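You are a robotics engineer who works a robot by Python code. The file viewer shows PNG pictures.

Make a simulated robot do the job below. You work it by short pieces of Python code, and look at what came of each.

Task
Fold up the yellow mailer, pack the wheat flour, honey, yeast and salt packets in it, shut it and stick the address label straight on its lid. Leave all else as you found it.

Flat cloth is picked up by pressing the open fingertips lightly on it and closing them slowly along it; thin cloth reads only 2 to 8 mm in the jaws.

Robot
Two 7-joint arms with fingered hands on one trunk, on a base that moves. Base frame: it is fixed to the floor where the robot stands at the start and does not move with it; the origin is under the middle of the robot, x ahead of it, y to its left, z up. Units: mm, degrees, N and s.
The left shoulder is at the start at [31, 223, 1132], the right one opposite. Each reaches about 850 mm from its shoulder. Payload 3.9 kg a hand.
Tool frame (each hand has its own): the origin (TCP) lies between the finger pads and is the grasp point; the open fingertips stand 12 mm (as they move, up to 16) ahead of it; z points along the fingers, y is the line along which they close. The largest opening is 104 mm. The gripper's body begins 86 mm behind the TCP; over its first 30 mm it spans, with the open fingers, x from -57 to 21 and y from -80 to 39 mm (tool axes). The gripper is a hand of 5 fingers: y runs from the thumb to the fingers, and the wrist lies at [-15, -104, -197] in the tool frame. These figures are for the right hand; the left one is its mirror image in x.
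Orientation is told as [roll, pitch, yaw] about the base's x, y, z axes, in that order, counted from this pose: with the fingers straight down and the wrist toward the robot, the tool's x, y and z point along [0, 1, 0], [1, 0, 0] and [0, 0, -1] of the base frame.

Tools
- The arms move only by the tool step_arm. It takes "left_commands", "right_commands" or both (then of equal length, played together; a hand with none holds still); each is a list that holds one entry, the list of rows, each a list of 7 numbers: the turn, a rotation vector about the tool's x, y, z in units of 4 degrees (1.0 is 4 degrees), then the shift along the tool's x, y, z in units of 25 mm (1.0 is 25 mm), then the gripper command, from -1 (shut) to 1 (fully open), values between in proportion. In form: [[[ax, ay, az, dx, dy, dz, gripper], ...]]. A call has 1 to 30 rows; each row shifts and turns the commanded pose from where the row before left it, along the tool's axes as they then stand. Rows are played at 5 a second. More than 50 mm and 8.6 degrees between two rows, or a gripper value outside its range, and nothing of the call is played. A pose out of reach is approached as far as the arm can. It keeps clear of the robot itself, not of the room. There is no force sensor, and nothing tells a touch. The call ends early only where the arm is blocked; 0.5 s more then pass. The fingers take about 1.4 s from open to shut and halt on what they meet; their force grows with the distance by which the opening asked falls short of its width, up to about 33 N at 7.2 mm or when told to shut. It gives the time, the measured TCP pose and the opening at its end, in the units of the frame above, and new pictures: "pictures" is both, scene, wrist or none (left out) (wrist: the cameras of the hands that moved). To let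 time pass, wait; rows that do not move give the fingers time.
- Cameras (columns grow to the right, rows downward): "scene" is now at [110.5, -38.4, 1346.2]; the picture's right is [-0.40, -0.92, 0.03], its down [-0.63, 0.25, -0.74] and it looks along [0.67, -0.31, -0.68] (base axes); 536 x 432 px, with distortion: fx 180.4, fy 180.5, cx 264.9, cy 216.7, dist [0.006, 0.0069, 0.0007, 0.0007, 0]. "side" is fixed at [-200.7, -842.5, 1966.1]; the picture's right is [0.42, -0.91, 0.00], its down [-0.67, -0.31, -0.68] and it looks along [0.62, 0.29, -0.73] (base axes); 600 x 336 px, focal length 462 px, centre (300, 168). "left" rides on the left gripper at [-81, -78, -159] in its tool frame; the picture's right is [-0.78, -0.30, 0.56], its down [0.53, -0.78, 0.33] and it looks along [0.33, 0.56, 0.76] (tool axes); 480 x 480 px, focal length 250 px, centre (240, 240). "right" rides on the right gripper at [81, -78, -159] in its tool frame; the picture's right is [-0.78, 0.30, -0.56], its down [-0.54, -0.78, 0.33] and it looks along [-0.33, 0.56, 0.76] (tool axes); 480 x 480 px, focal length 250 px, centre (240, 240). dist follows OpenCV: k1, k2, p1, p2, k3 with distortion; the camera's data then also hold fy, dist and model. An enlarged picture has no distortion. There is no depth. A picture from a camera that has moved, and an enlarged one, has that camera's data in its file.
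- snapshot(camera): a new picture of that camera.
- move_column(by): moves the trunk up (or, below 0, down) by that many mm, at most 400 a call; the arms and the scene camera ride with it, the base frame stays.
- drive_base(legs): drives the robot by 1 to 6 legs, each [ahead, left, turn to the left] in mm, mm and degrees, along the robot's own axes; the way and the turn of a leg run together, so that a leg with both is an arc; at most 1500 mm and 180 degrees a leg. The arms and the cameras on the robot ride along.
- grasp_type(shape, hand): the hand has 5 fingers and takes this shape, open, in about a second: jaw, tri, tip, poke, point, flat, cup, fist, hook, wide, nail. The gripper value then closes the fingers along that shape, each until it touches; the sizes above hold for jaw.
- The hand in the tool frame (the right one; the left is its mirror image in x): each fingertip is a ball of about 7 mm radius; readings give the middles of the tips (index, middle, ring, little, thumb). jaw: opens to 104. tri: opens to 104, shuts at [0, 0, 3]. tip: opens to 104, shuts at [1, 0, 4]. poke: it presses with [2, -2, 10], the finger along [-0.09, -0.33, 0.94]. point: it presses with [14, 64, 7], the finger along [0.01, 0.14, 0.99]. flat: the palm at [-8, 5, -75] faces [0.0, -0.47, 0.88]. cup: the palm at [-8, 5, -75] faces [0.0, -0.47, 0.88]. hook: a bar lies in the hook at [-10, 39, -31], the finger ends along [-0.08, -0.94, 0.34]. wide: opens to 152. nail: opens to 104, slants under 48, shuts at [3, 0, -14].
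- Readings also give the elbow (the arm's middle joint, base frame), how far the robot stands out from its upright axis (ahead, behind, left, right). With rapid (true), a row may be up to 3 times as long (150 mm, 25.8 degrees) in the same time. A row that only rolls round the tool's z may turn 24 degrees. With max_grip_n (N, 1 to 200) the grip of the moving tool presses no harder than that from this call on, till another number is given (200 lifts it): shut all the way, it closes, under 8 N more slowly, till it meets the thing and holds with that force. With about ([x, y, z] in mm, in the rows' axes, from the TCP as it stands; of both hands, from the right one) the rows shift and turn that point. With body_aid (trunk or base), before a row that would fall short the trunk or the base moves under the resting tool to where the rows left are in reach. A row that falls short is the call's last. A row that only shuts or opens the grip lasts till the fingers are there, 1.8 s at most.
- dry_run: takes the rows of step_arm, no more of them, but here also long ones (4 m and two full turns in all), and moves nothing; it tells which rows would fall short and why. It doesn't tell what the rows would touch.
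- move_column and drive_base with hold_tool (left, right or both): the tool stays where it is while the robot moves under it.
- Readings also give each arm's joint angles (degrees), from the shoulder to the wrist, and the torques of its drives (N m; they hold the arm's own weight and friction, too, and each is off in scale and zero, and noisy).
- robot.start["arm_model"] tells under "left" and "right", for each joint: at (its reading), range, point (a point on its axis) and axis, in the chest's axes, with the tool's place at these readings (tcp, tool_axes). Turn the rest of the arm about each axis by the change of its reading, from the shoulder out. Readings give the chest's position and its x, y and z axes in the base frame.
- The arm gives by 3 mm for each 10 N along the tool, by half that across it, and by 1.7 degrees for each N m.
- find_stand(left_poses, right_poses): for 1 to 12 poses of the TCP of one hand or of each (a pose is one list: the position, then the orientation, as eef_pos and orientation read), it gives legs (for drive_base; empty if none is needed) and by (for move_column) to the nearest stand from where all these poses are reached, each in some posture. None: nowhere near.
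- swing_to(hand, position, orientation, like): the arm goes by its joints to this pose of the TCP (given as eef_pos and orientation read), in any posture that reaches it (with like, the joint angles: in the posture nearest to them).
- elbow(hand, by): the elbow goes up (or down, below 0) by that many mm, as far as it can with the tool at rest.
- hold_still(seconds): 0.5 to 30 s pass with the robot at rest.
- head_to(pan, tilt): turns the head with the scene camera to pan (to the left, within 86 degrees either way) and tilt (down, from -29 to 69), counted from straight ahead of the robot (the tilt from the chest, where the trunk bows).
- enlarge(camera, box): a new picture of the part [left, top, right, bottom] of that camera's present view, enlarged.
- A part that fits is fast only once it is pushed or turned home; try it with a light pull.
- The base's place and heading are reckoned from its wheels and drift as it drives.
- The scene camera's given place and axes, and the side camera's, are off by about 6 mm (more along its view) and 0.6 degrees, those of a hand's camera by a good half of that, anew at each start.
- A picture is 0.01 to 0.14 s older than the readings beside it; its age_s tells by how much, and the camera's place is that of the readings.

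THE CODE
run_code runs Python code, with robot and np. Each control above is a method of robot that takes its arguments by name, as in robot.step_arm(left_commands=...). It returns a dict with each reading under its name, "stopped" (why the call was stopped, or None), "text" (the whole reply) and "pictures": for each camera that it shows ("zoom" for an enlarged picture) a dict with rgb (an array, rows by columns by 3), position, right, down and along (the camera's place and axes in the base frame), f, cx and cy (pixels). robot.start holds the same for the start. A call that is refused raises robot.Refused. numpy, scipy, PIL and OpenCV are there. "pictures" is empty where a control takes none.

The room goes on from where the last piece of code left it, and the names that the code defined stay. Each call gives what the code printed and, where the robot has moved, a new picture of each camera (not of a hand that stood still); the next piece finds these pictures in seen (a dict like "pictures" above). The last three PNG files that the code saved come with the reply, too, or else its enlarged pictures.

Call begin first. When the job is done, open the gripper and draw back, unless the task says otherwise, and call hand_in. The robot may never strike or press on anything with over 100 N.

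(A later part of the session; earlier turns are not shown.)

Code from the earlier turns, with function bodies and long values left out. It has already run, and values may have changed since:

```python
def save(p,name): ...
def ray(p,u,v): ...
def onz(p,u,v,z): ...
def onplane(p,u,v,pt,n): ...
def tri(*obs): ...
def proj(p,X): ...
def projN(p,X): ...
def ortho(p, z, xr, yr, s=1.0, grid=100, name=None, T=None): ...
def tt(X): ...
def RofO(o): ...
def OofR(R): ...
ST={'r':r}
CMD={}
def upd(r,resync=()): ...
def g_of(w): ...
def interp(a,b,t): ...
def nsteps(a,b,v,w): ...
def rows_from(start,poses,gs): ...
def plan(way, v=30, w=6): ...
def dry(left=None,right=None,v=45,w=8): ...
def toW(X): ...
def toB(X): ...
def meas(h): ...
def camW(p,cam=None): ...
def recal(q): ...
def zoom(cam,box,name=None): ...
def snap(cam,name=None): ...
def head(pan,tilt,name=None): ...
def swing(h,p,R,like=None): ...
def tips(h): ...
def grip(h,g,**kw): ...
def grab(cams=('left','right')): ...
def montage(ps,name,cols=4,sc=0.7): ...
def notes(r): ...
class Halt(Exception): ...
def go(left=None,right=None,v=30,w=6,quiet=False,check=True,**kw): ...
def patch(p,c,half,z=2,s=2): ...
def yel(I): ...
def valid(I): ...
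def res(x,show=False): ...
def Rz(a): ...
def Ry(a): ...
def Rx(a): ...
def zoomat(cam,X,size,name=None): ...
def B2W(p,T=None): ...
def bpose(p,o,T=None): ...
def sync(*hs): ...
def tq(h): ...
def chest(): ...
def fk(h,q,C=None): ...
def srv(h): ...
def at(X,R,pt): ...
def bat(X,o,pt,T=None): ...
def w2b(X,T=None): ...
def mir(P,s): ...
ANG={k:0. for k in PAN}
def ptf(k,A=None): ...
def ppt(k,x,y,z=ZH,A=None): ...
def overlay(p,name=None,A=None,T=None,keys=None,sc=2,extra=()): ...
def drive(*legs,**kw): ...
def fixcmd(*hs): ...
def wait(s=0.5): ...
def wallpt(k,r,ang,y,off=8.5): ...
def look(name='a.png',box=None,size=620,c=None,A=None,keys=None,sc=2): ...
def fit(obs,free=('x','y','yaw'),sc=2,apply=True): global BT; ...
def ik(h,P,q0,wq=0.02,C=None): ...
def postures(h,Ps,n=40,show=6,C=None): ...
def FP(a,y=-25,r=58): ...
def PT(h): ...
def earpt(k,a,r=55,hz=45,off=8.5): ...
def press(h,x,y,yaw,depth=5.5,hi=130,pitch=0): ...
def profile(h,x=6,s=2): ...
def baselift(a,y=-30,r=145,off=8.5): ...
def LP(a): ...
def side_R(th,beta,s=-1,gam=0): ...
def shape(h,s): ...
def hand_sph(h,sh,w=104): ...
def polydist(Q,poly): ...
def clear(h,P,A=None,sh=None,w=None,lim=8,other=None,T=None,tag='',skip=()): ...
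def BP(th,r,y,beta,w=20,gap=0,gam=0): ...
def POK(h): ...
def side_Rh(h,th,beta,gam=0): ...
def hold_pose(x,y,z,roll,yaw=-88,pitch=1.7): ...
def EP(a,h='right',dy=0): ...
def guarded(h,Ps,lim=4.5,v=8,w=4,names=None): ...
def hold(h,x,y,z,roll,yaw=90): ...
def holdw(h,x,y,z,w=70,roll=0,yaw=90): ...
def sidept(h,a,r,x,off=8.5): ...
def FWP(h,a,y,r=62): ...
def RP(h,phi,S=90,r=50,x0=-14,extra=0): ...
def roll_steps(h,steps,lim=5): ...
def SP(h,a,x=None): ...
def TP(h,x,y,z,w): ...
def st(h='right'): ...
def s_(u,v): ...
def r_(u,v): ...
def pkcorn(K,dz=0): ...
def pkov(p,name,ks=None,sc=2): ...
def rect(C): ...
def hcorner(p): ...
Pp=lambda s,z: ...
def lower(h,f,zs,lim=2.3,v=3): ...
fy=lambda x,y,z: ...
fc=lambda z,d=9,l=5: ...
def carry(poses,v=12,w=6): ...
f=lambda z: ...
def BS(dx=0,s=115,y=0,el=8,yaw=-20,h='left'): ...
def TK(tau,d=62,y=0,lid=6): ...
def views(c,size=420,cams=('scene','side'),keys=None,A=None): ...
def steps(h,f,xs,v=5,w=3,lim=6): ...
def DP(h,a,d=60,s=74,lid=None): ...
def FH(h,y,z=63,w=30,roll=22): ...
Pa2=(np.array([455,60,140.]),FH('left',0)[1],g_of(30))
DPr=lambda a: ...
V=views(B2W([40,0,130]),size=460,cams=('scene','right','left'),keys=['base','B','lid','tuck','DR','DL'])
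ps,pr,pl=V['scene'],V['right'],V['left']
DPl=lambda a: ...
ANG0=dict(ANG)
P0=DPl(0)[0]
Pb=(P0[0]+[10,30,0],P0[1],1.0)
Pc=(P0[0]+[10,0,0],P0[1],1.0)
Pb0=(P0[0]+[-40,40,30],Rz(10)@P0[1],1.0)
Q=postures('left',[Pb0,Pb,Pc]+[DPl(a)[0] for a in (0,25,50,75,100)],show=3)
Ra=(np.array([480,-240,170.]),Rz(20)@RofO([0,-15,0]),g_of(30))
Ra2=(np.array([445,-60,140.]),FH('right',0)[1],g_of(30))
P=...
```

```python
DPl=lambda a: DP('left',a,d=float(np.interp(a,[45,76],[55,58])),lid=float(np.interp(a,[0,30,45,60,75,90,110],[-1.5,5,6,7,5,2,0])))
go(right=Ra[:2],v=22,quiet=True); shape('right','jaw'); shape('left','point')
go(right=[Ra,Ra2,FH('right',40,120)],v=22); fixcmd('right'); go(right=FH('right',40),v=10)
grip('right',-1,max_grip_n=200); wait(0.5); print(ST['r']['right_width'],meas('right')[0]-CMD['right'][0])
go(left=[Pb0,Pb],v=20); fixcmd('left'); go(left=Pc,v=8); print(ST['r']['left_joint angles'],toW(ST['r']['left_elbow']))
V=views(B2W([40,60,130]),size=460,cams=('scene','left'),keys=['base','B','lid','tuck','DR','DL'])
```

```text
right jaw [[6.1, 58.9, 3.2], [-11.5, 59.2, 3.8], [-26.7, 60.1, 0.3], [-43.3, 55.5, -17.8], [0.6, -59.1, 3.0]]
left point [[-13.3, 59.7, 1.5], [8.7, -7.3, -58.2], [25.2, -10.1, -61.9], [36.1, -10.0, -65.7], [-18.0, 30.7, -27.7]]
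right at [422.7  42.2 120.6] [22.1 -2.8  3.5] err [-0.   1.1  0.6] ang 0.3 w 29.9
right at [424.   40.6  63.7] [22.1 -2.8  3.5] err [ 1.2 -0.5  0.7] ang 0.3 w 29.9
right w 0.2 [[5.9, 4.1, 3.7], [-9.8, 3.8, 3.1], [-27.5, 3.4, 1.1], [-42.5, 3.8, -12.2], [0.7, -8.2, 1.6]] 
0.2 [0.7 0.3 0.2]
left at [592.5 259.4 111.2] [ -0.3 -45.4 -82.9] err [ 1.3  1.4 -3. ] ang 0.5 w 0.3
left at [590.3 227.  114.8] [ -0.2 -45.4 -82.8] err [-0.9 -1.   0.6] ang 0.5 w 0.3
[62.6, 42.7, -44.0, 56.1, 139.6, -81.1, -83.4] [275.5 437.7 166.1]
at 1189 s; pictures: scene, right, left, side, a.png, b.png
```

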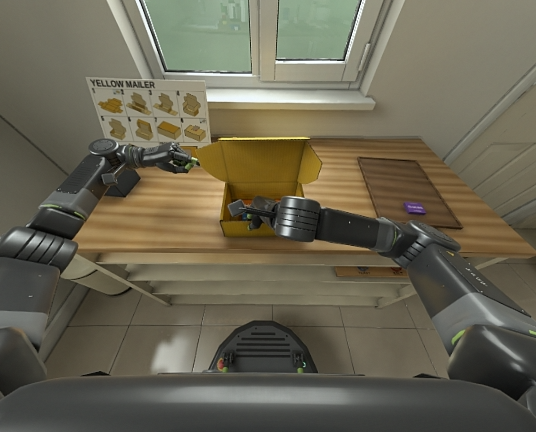

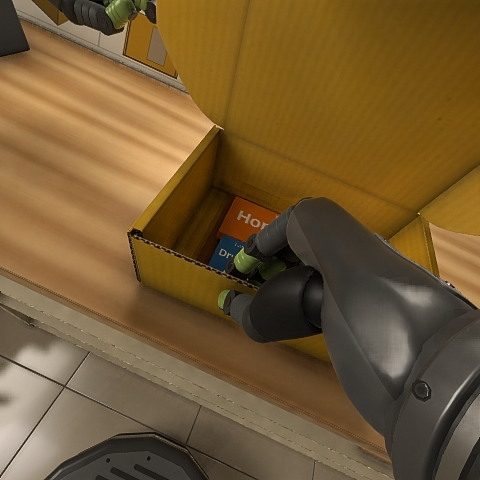

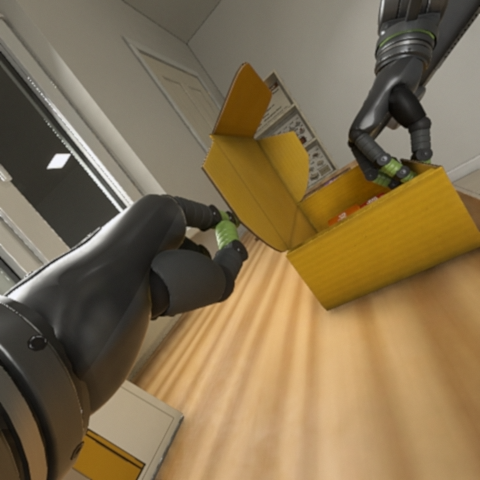

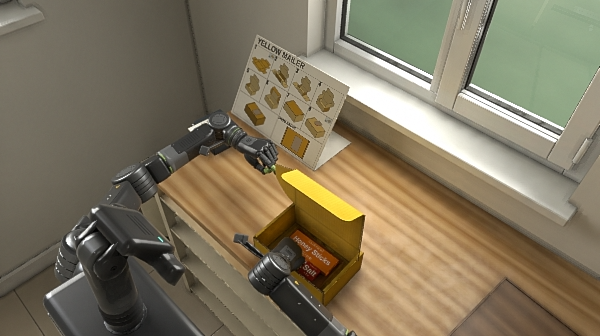

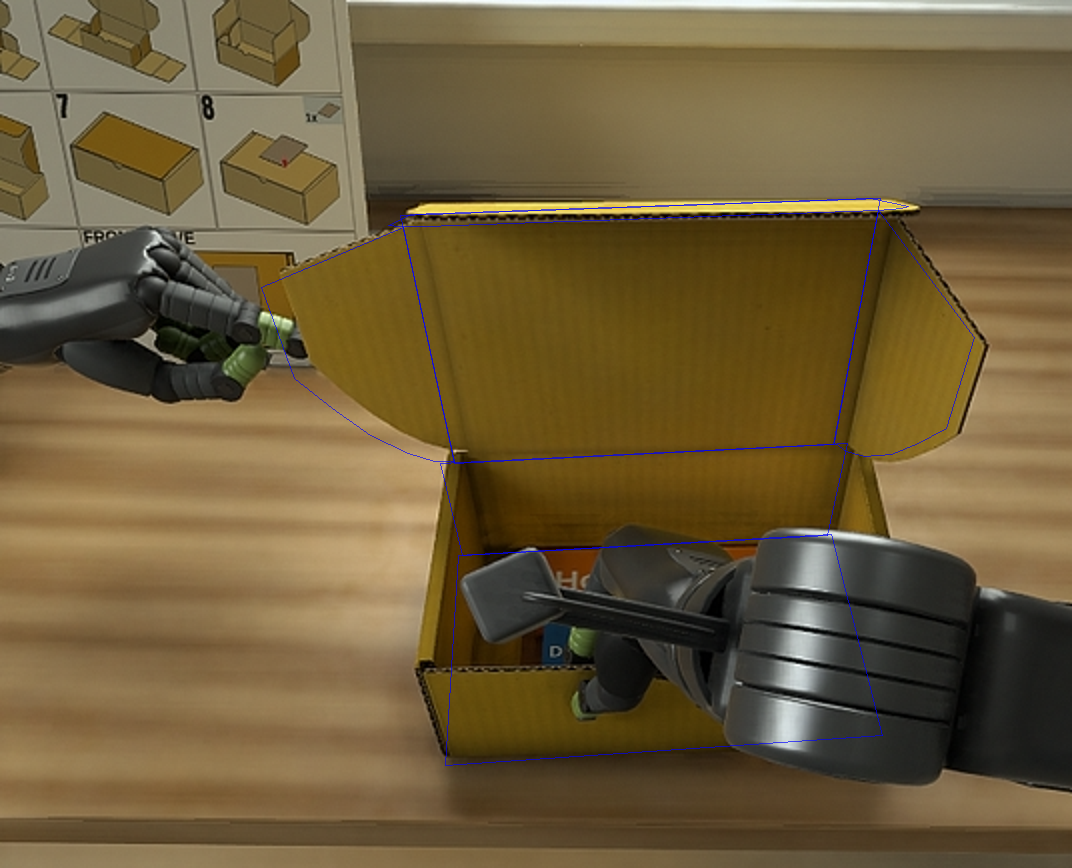

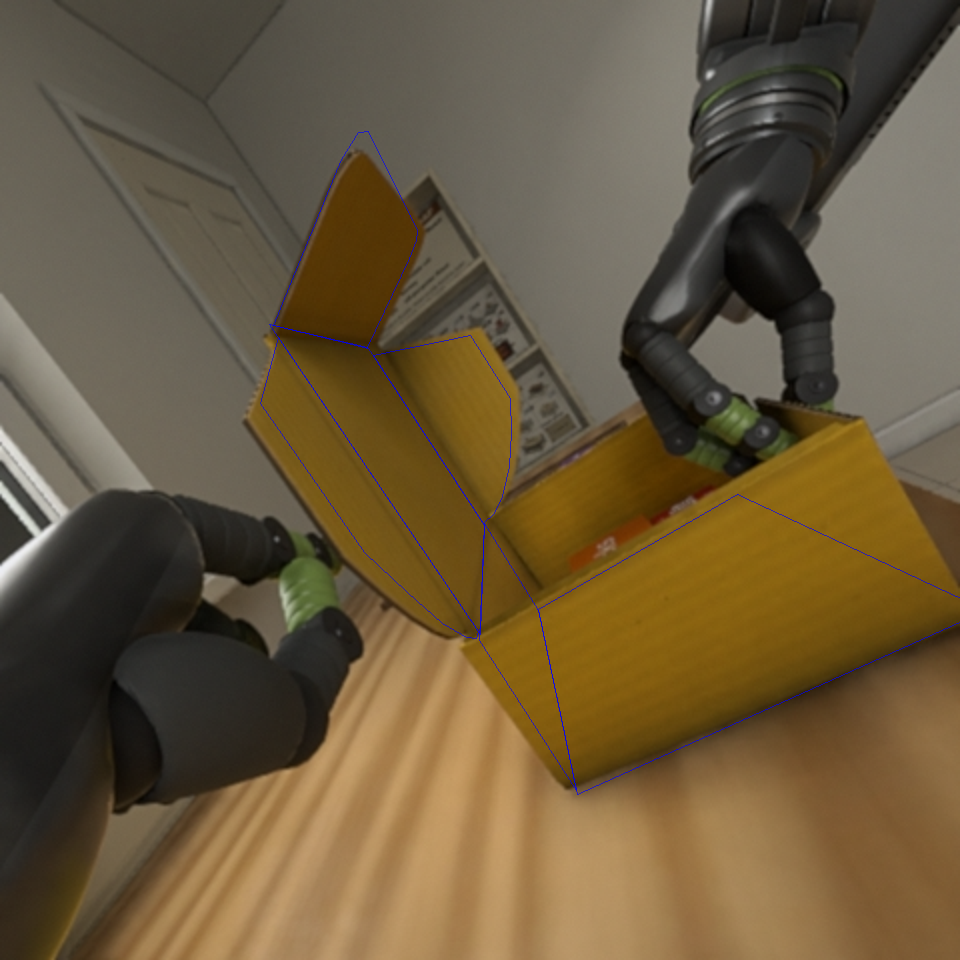

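```python
ps,pl=V['scene'],V['left']
fit([(ps,'base',(-79,125,0),(444,758)),(ps,'DL',(282,185),(280,271)),(ps,'DR',(282,-185),(988,345)),(ps,'DR',(227,-185),(961,433)),(ps,'SL',(-81,207),(416,667)),(pl,'base',(79,125,0),(568,790)),(pl,'DL',(282,185),(245,420))],free=('x','y','yaw'))
steps('left',DPl,[0,10,20,32,45,52,60,68,76])
V=views(B2W([40,40,130]),size=460,cams=('scene','left'),keys=['base','B','lid','tuck','DR','DL'])
```

```text
{'x': 507.0, 'y': 3.7, 'yaw': 2.2} res [0.9 2.3 0.3 1.8 1.7 2.9 0.8]
0 [ 0.6 -0.9 -0.8] [17.2  2.2  3.   5.1  0.8  0.2  0.1] | other [ 1.8 -0.7  0.3] [13.7 -0.   6.1  2.3]
10 [1.1 0.1 0.5] [15.2  2.6  3.9  5.6  0.9  0.1  0.2] | other [ 1.6 -0.8  0.1] [13.8 -0.5  7.   2.3]
20 [0.6 0.2 0.1] [14.4  3.1  3.   5.5  0.5  0.1  0.1] | other [ 1.4 -0.7  0. ] [14.1 -0.2  7.   2.1]
32 [ 0.8  0.6 -0.7] [12.8  3.5  3.8  5.5  0.7 -0.1  0.1] | other [ 1.5 -0.9  0.6] [14.   0.2  7.4  2. ]
45 [0.6 0.3 0.1] [11.6  4.5  3.7  6.2  0.6 -0.1  0.1] | other [ 1.6 -0.9  0.7] [13.9  0.3  7.5  2.3]
52 [ 1.1 -0.   0.7] [11.8  4.7  3.5  5.3  0.6 -0.   0. ] | other [ 2.  -0.8  1.1] [13.6  0.2  6.8  2.1]
60 [-0.   0.5  0.2] [10.1  4.6  3.7  5.7  0.4 -0.1  0. ] | other [ 1.7 -0.9  0.5] [14.1 -0.7  7.4  2.3]
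68 [-0.1  1.6 -0.6] [10.8  4.8  4.   5.3  0.2 -0.1  0.1] | other [ 1.9 -0.8  0.7] [13.9 -1.   7.2  2.3]
76 [ 1.3 -0.2  1.3] [9.7 4.4 3.9 5.3 0.1 0.1 0.1] | other [ 1.8 -0.8  0.8] [13.7 -0.5  7.1  2.4]
at 1199 s; pictures: scene, left, side, a.png, b.png
```

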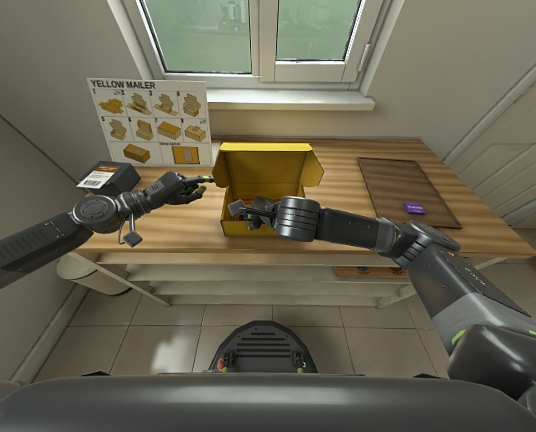

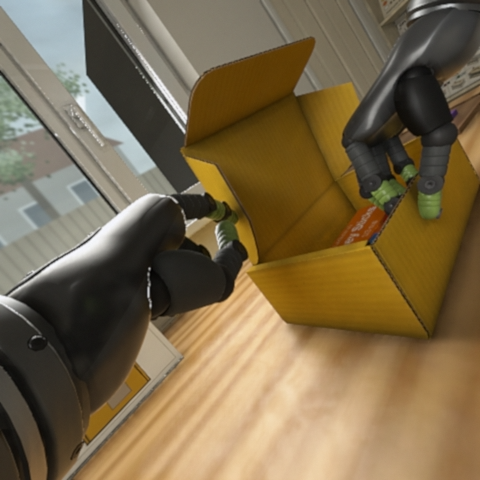

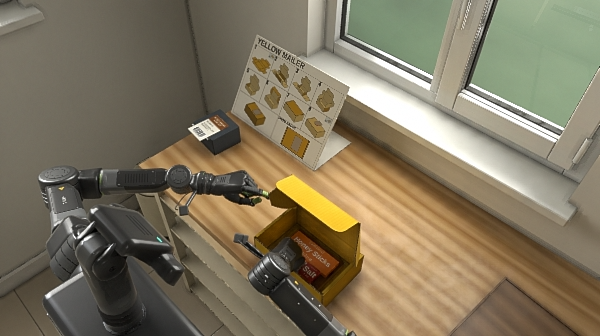

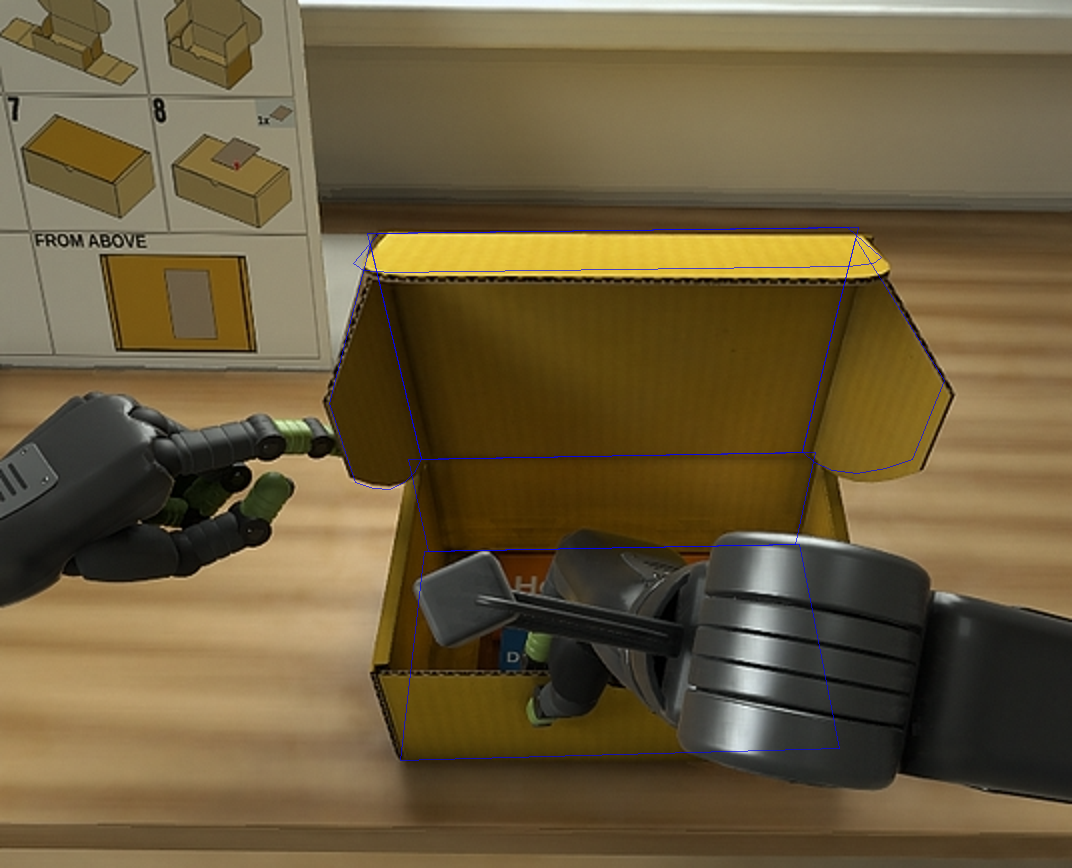

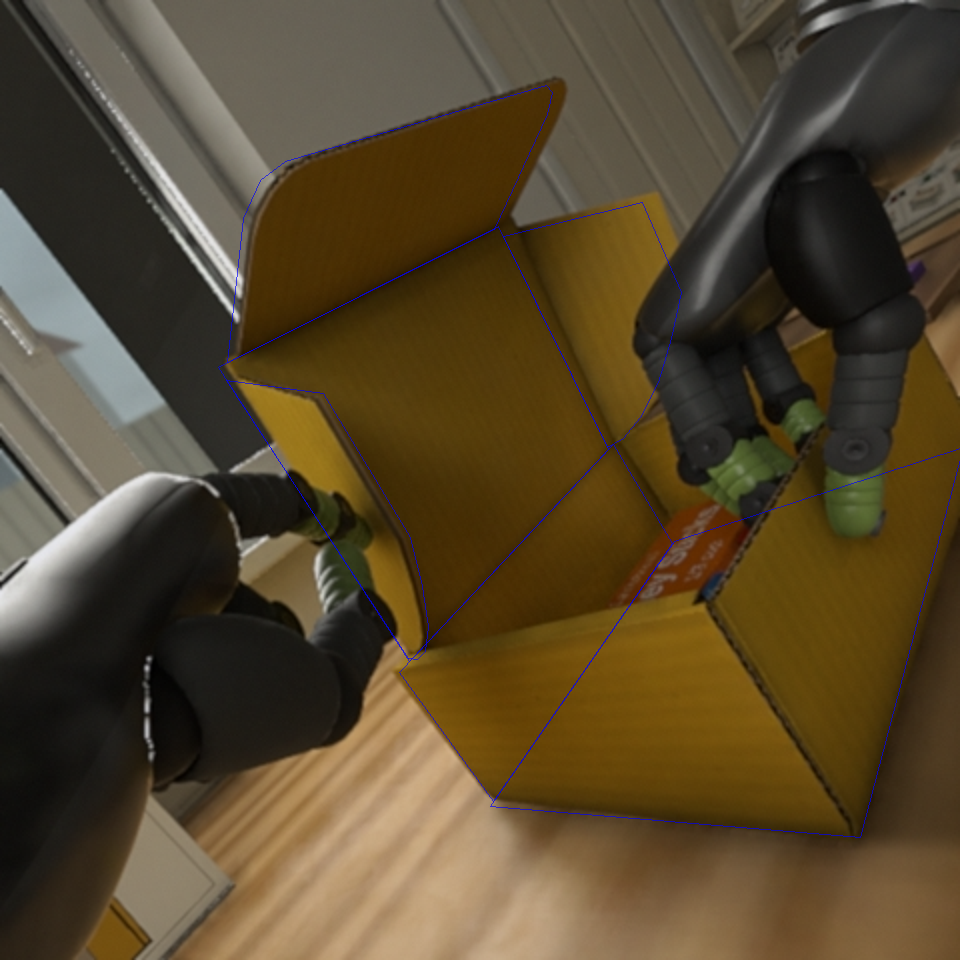

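```python
steps('left',DPl,[84,92,98])
p=zoomat('scene',B2W([40,40,130]),460); overlay(p,'c.png',keys=['base','lid','DL','DR'])
go(left=[DP('left',a,d=58,lid=1)[0] for a in (86,74,60,48)],v=8,quiet=True)
P=CMD['left']; go(left=(P[0]+[-20,60,20],P[1]),v=15)
grip('right',g_of(30)); wait(0.5)
go(right=FH('right',40,125),v=12)
go(right=[Ra2,(np.array([490,-270,165.]),Rz(45)@RofO([0,-35,0]))],v=22)
ANG.update(DL=60,lid=0)
V=views(B2W([40,0,130]),size=460,cams=('scene','right','left'),keys=['base','B','lid','tuck','DR','DL'])
```

```text
84 [-0.6  0.5  1.3] [10.3  2.3  3.6  4.6 -0.1  0.5  0.1] | other [ 2.  -0.8  0.8] [13.7 -1.   6.7  2.7]
92 [-0.5 -0.5  0.2] [10.3 -0.1  3.6  4.  -0.2  0.3  0.1] | other [ 1.9 -0.8  0.9] [13.3 -0.5  6.8  2.6]
98 [-0.9 -1.6  0.3] [10.2  0.1  3.5  4.8 -0.4  0.2  0. ] | other [ 2.  -0.9  1. ] [13.8 -0.9  6.4  2.8]
left at [508.8 269.4 132.3] [ -0.3 -45.1 -65.6] err [0.8 0.7 0.9] ang 0.4 w 95.7
right w 30.6 [[6.1, 22.6, 3.9], [-11.4, 22.1, 2.8], [-27.7, 21.4, -0.1], [-43.3, 23.7, -12.1], [0.5, -23.4, 3.8]] 
right at [426.5  40.4 126.5] [21.8 -2.7  0.9] err [ 0.9 -0.3  1.5] ang 0.3 w 31.0
right at [ 489.5 -269.1  165.7] [  0.2 -34.7  44.9] err [-0.5  0.9  0.7] ang 0.3 w 31.0
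at 1215 s; pictures: scene, right, left, side, a.png, b.png, c.png
```

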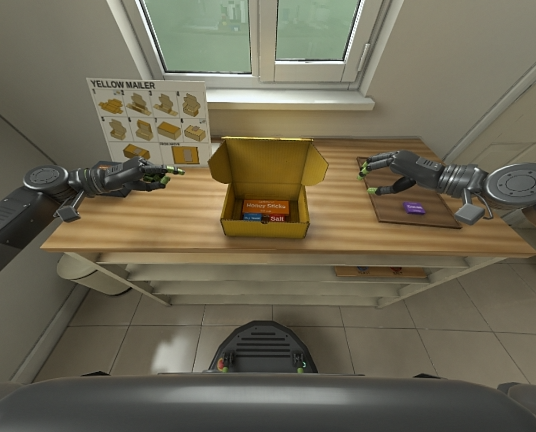

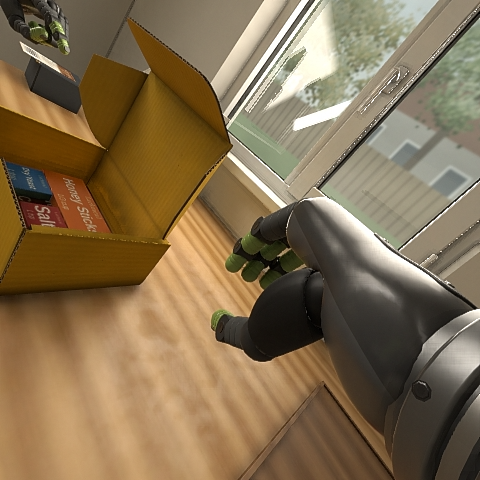

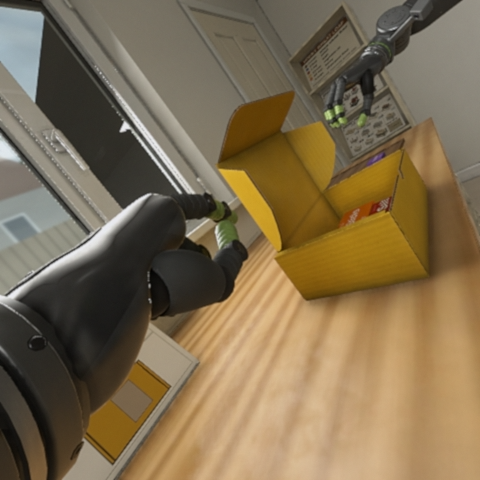

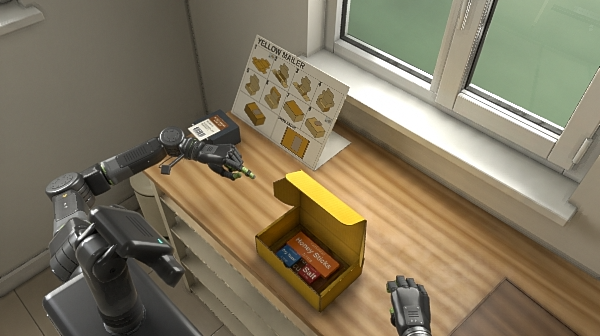

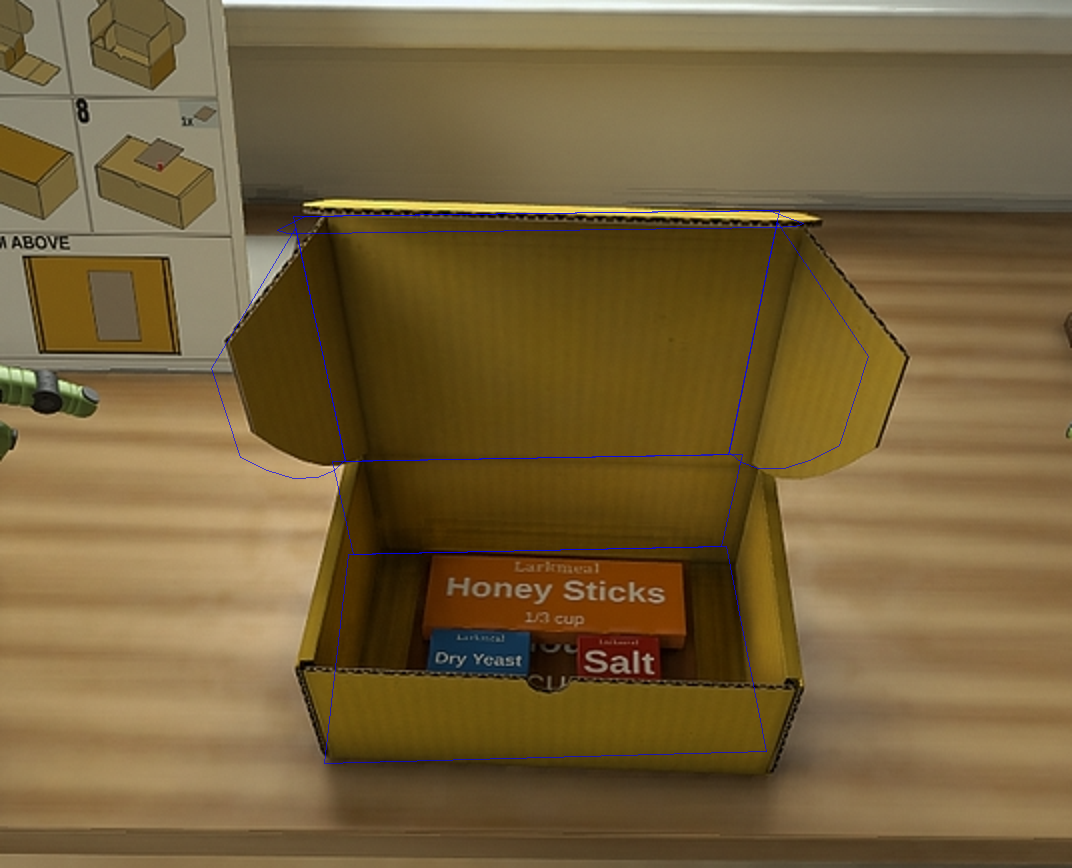

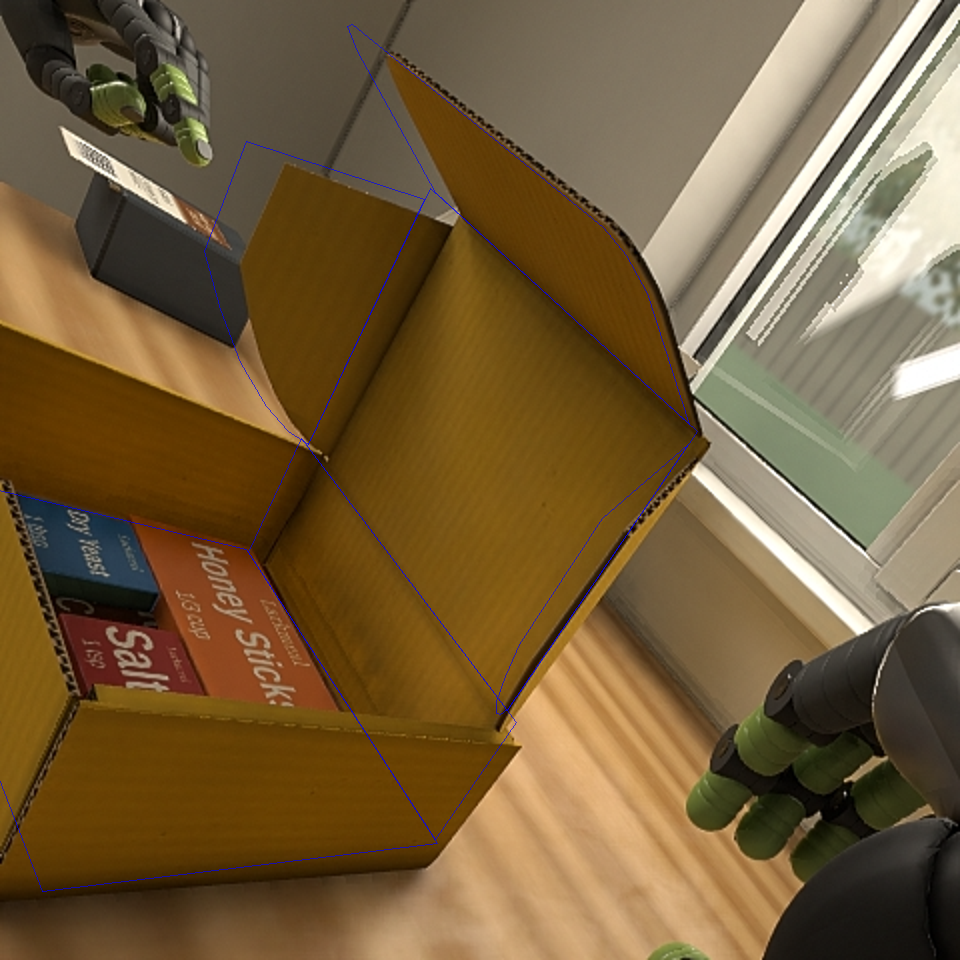

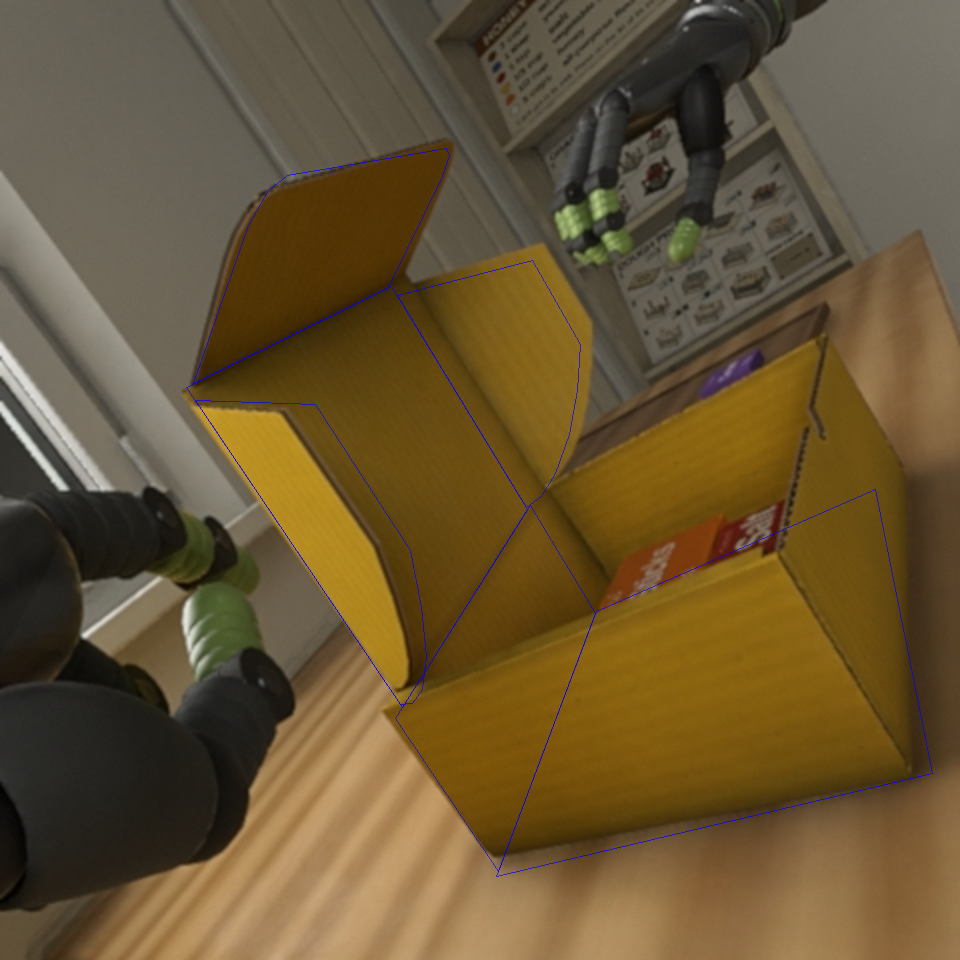

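```python
ps,pr,pl=V['scene'],V['right'],V['left']
fit([(ps,'base',(-79,125,0),(326,755)),(ps,'base',(-79,-125,0),(774,774)),(ps,'DL',(282,185),(225,342)),(ps,'DR',(282,-185),(908,357)),(ps,'DR',(227,-185),(879,447)),(ps,'tuck',(393,90),(328,210)),(ps,'tuck',(393,-90),(799,221)),
 (pr,'base',(79,-125,0),(428,868)),(pr,'lid',(316,-112),(709,440)),(pr,'DL',(282,185),(287,165)),(pr,'DL',(227,185),(241,262)),(pr,'lid',(316,112),(458,211)),(pr,'tuck',(389,101),(386,55)),
 (pl,'base',(-79,125,0),(910,773)),(pl,'base',(79,125,0),(492,856)),(pl,'lid',(316,112),(183,390)),(pl,'DL',(282,185),(285,411)),(pl,'DL',(227,185),(378,545)),(pl,'DR',(282,-185),(543,243)),(pl,'DR',(227,-185),(592,324))],free=('x','y','yaw','B','lid','tuck','DR','DL'))
for n,a,b in [('SRf',(ps,803,685),(pr,77,703)),('SRf',(ps,803,685),(pl,825,337)),('SLf',(ps,297,666),(pl,777,553)),('lidL',(pr,458,211),(pl,183,390)),('lidR',(pr,709,440),(pl,408,277)),('SRb',(ps,774,474),(pr,520,747)),('SLb',(ps,342,463),(pl,383,712))]:
    X,e=tri((a[0],*r_(*a[1:])),(b[0],*r_(*b[1:]))); print(n,w2b(X),e)
overlay(pr,'b.png'); overlay(ps,'a.png'); overlay(pl,'c.png')
def CG(h,lid,al,s=98,d=52,yf=26,gap=0,psi=0):
    sg=1 if h=='left' else -1; k='DL' if sg==1 else 'DR'
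    A={**ANG,'lid':lid,'DL':al,'DR':al}
    t=ppt(k,161.5+s,sg*(112+d),-6.5,A); f=ppt('lid',161.5+s,sg*(112-yf),-6.5-gap,A)
    yv=f-t; L=np.linalg.norm(yv); yv/=L
    sv=ptf('lid',A)[0][:,0]; xv=-sg*sv; zv=np.cross(xv,yv)
    R=np.c_[xv,yv,zv]@Ry(-sg*psi)
    return bat((t+f)/2,R,[0,0,3.3])+(g_of(L-15),),A
for lid,al in [(0,58),(0,95),(30,95),(55,92)]:
    for h in ('right',):
        P,A=CG(h,lid,al); print(lid,al,w2b(P[0]),(P[2]+1)*52,P[0]+P[1]@[-15,-104,-197]); clear(h,P,A,sh='jaw')
seq=[(0,58),(0,95),(20,95),(40,95),(55,92)]
for h in ('right','left'):
    Q=postures(h,[CG(h,*x)[0] for x in seq],show=4); print(ST['r'][h+'_joint angles'])
```

```text
{'x': 503.5, 'y': -3.7, 'yaw': -2.2, 'B': 93.9, 'lid': -4.5, 'tuck': 63.7, 'DR': 51.1, 'DL': 56.9} res [0.6 1.  0.9 1.1 1.6 3.  3.  1.8 1.7 1.8 2.4 2.6 1.6 3.2 3.4 2.5 1.6 2.6 1.5 1.8]
SRf [ -81.2 -122.9   84.9] [0.4, 0.4]
SRf [ -80.  -123.1   84.4] [0.3, 0.3]
SLf [-80.8 124.2  86.3] [0.3, 0.3]
lidL [ 73.3 113.8 239.5] [0.9, 0.9]
lidR [  73.8 -111.3  238.3] [1.0, 1.0]
SRb [  75.7 -124.7   82.9] [2.6, 2.6]
SLb [ 73.1 128.7  84.4] [3.7, 3.7]
0 58 [  53.4 -118.2  180.7] 62.01581687334075 [ 635.2 -331.   171.8]
 {'thtip/DR': -0.9, 'idxtip/lid': -0.7, 'midtip/lid': -0.3, 'ringtip/lid': 2.4}
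0 95 [  45.9 -103.7  180.2] 52.28103588605434 [ 530.9 -331.3  164.7]
 {'thtip/DR': -1.1, 'idxtip/lid': -0.5, 'midtip/lid': -0.1, 'ringtip/lid': 1.4, 'littip/lid': 5.9, 'mid/lid': 7.8}
30 95 [   1.4 -103.7  153.5] 52.28103588605431 [ 495.  -329.9  137. ]
 {'thtip/DR': -1.1, 'idxtip/lid': -0.5, 'midtip/lid': -0.1, 'ringtip/lid': 1.4, 'littip/lid': 5.9, 'mid/lid': 7.8}
55 92 [ -21.2 -105.   116.8] 53.303284317916884 [ 483.5 -330.9  110. ]
 {'thtip/PR': -3.1, 'thtip/IR': -2.6, 'thtip/SR': -1.5, 'thtip/DR': -1.1, 'idxtip/lid': -0.5, 'midtip/lid': -0.2, 'th/SR': 0.3, 'th/PR': 0.3, 'thtip/FR': 1.2}
mg 18 [ 68.  25. -43.  42. 138. -97.  -0.] [ 32.  35. -21.  89. 134. -66. -47.] elbow [ 332. -345.  165.]
mg 17 [ 68.  24. -39.  42. 135. -98.   1.] [ 31.  33. -18.  89. 131. -67. -45.] elbow [ 332. -341.  161.]
mg 17 [ 67.  24. -38.  42. 134. -98.   1.] [ 31.  33. -17.  89. 130. -68. -45.] elbow [ 332. -341.  161.]
mg 17 [ 67.  24. -37.  42. 133. -98.   1.] [ 30.  32. -16.  89. 129. -68. -44.] elbow [ 332. -339.  159.]
[42.6, 86.7, -39.1, 116.7, 127.2, -24.9, -42.3]
mg 13 [  76.   19.  -56.   28.  146. -102.   -7.] [ 40.  39. -34.  84. 144. -65. -53.] elbow [357. 320. 196.]
mg 12 [  89.   20. -114.   28.   17.  100.  160.] [ 79.  51. -98.  84.  15.  59.  91.] elbow [366. 324. 248.]
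mg 12 [  89.   21. -113.   28.   16.  100.  160.] [ 78.  51. -97.  84.  14.  59.  92.] elbow [366. 325. 247.]
mg 11 [  89.   21. -111.   28.   14.  100.  161.] [ 76.  51. -94.  84.  12.  58.  93.] elbow [366. 325. 245.]
[32.7, 66.5, -25.0, 94.3, 144.7, -53.9, -75.4]
at 1215 s; pictures: b.png, a.png, c.png
```

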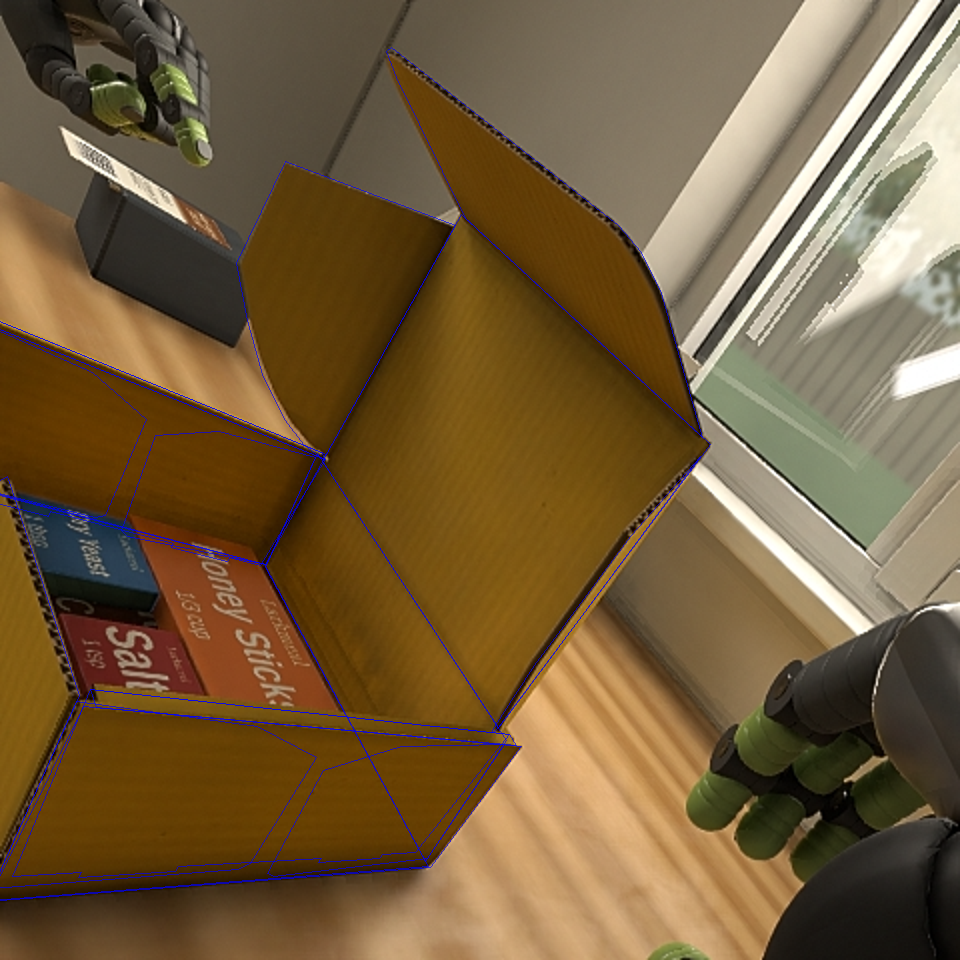

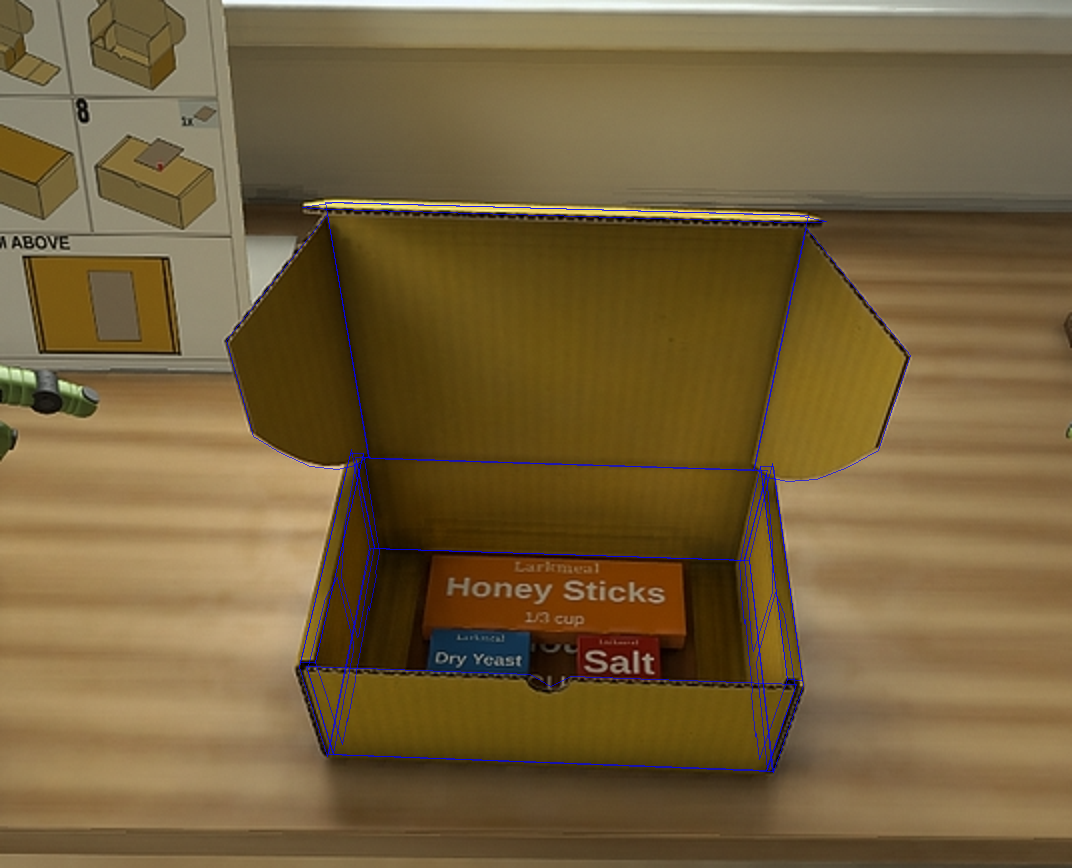

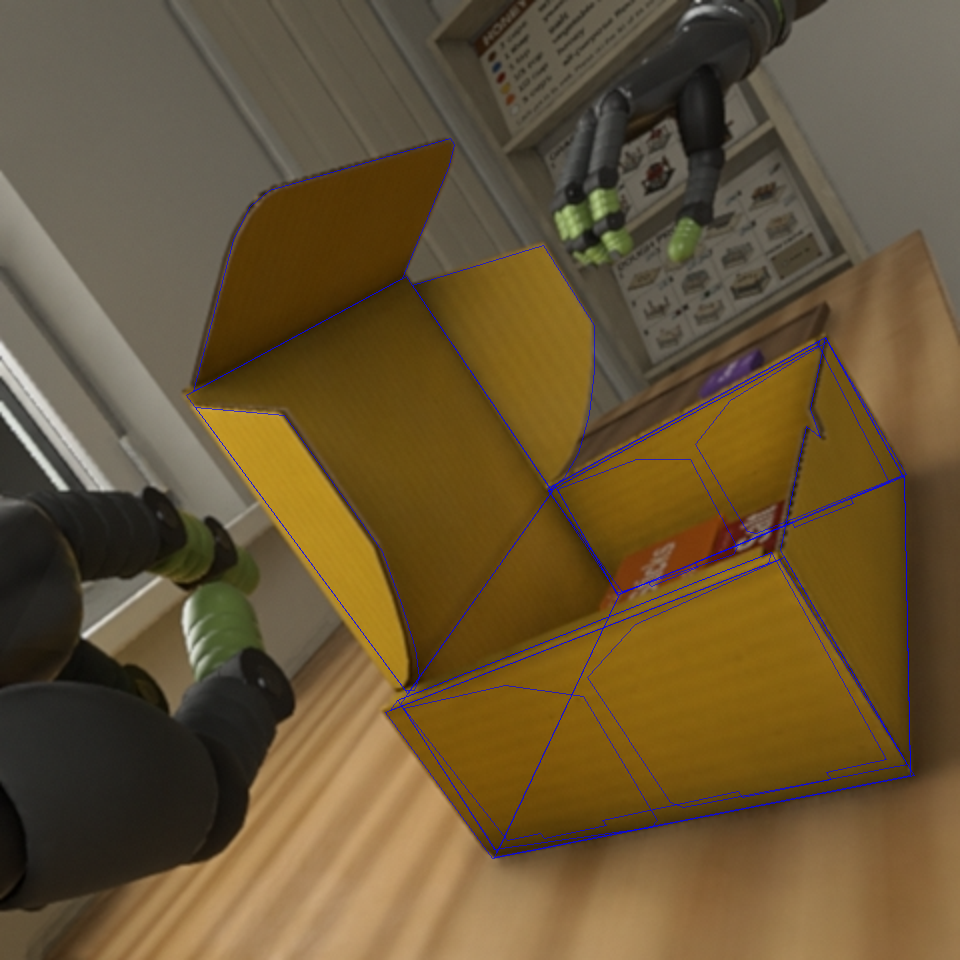

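```python
go(left=(np.array([470,240,170.]),Rz(-45)@RofO([0,-35,0])),v=20); shape('left','jaw')
XD=np.array([610,440,70.])
pd1=zoomat('scene',XD,260); overlay(pd1,'a.png',keys=['base'])
pd2=zoomat('right',XD,260); overlay(pd2,'b.png',keys=['base'])
pd3=zoomat('side',XD,260); overlay(pd3,'c.png',keys=['base'])
```

```text
left at [470.8 239.1 171.7] [  0.3 -35.2 -45.2] err [ 0.8 -0.9  1.7] ang 0.3 w 95.7
left jaw [[-6.3, 58.8, 3.4], [10.3, 59.3, 3.6], [27.0, 59.1, -0.2], [42.1, 53.9, -17.2], [-0.1, -60.2, 2.6]]
at 1218 s; pictures: scene, left, side, a.png, b.png, c.png
```

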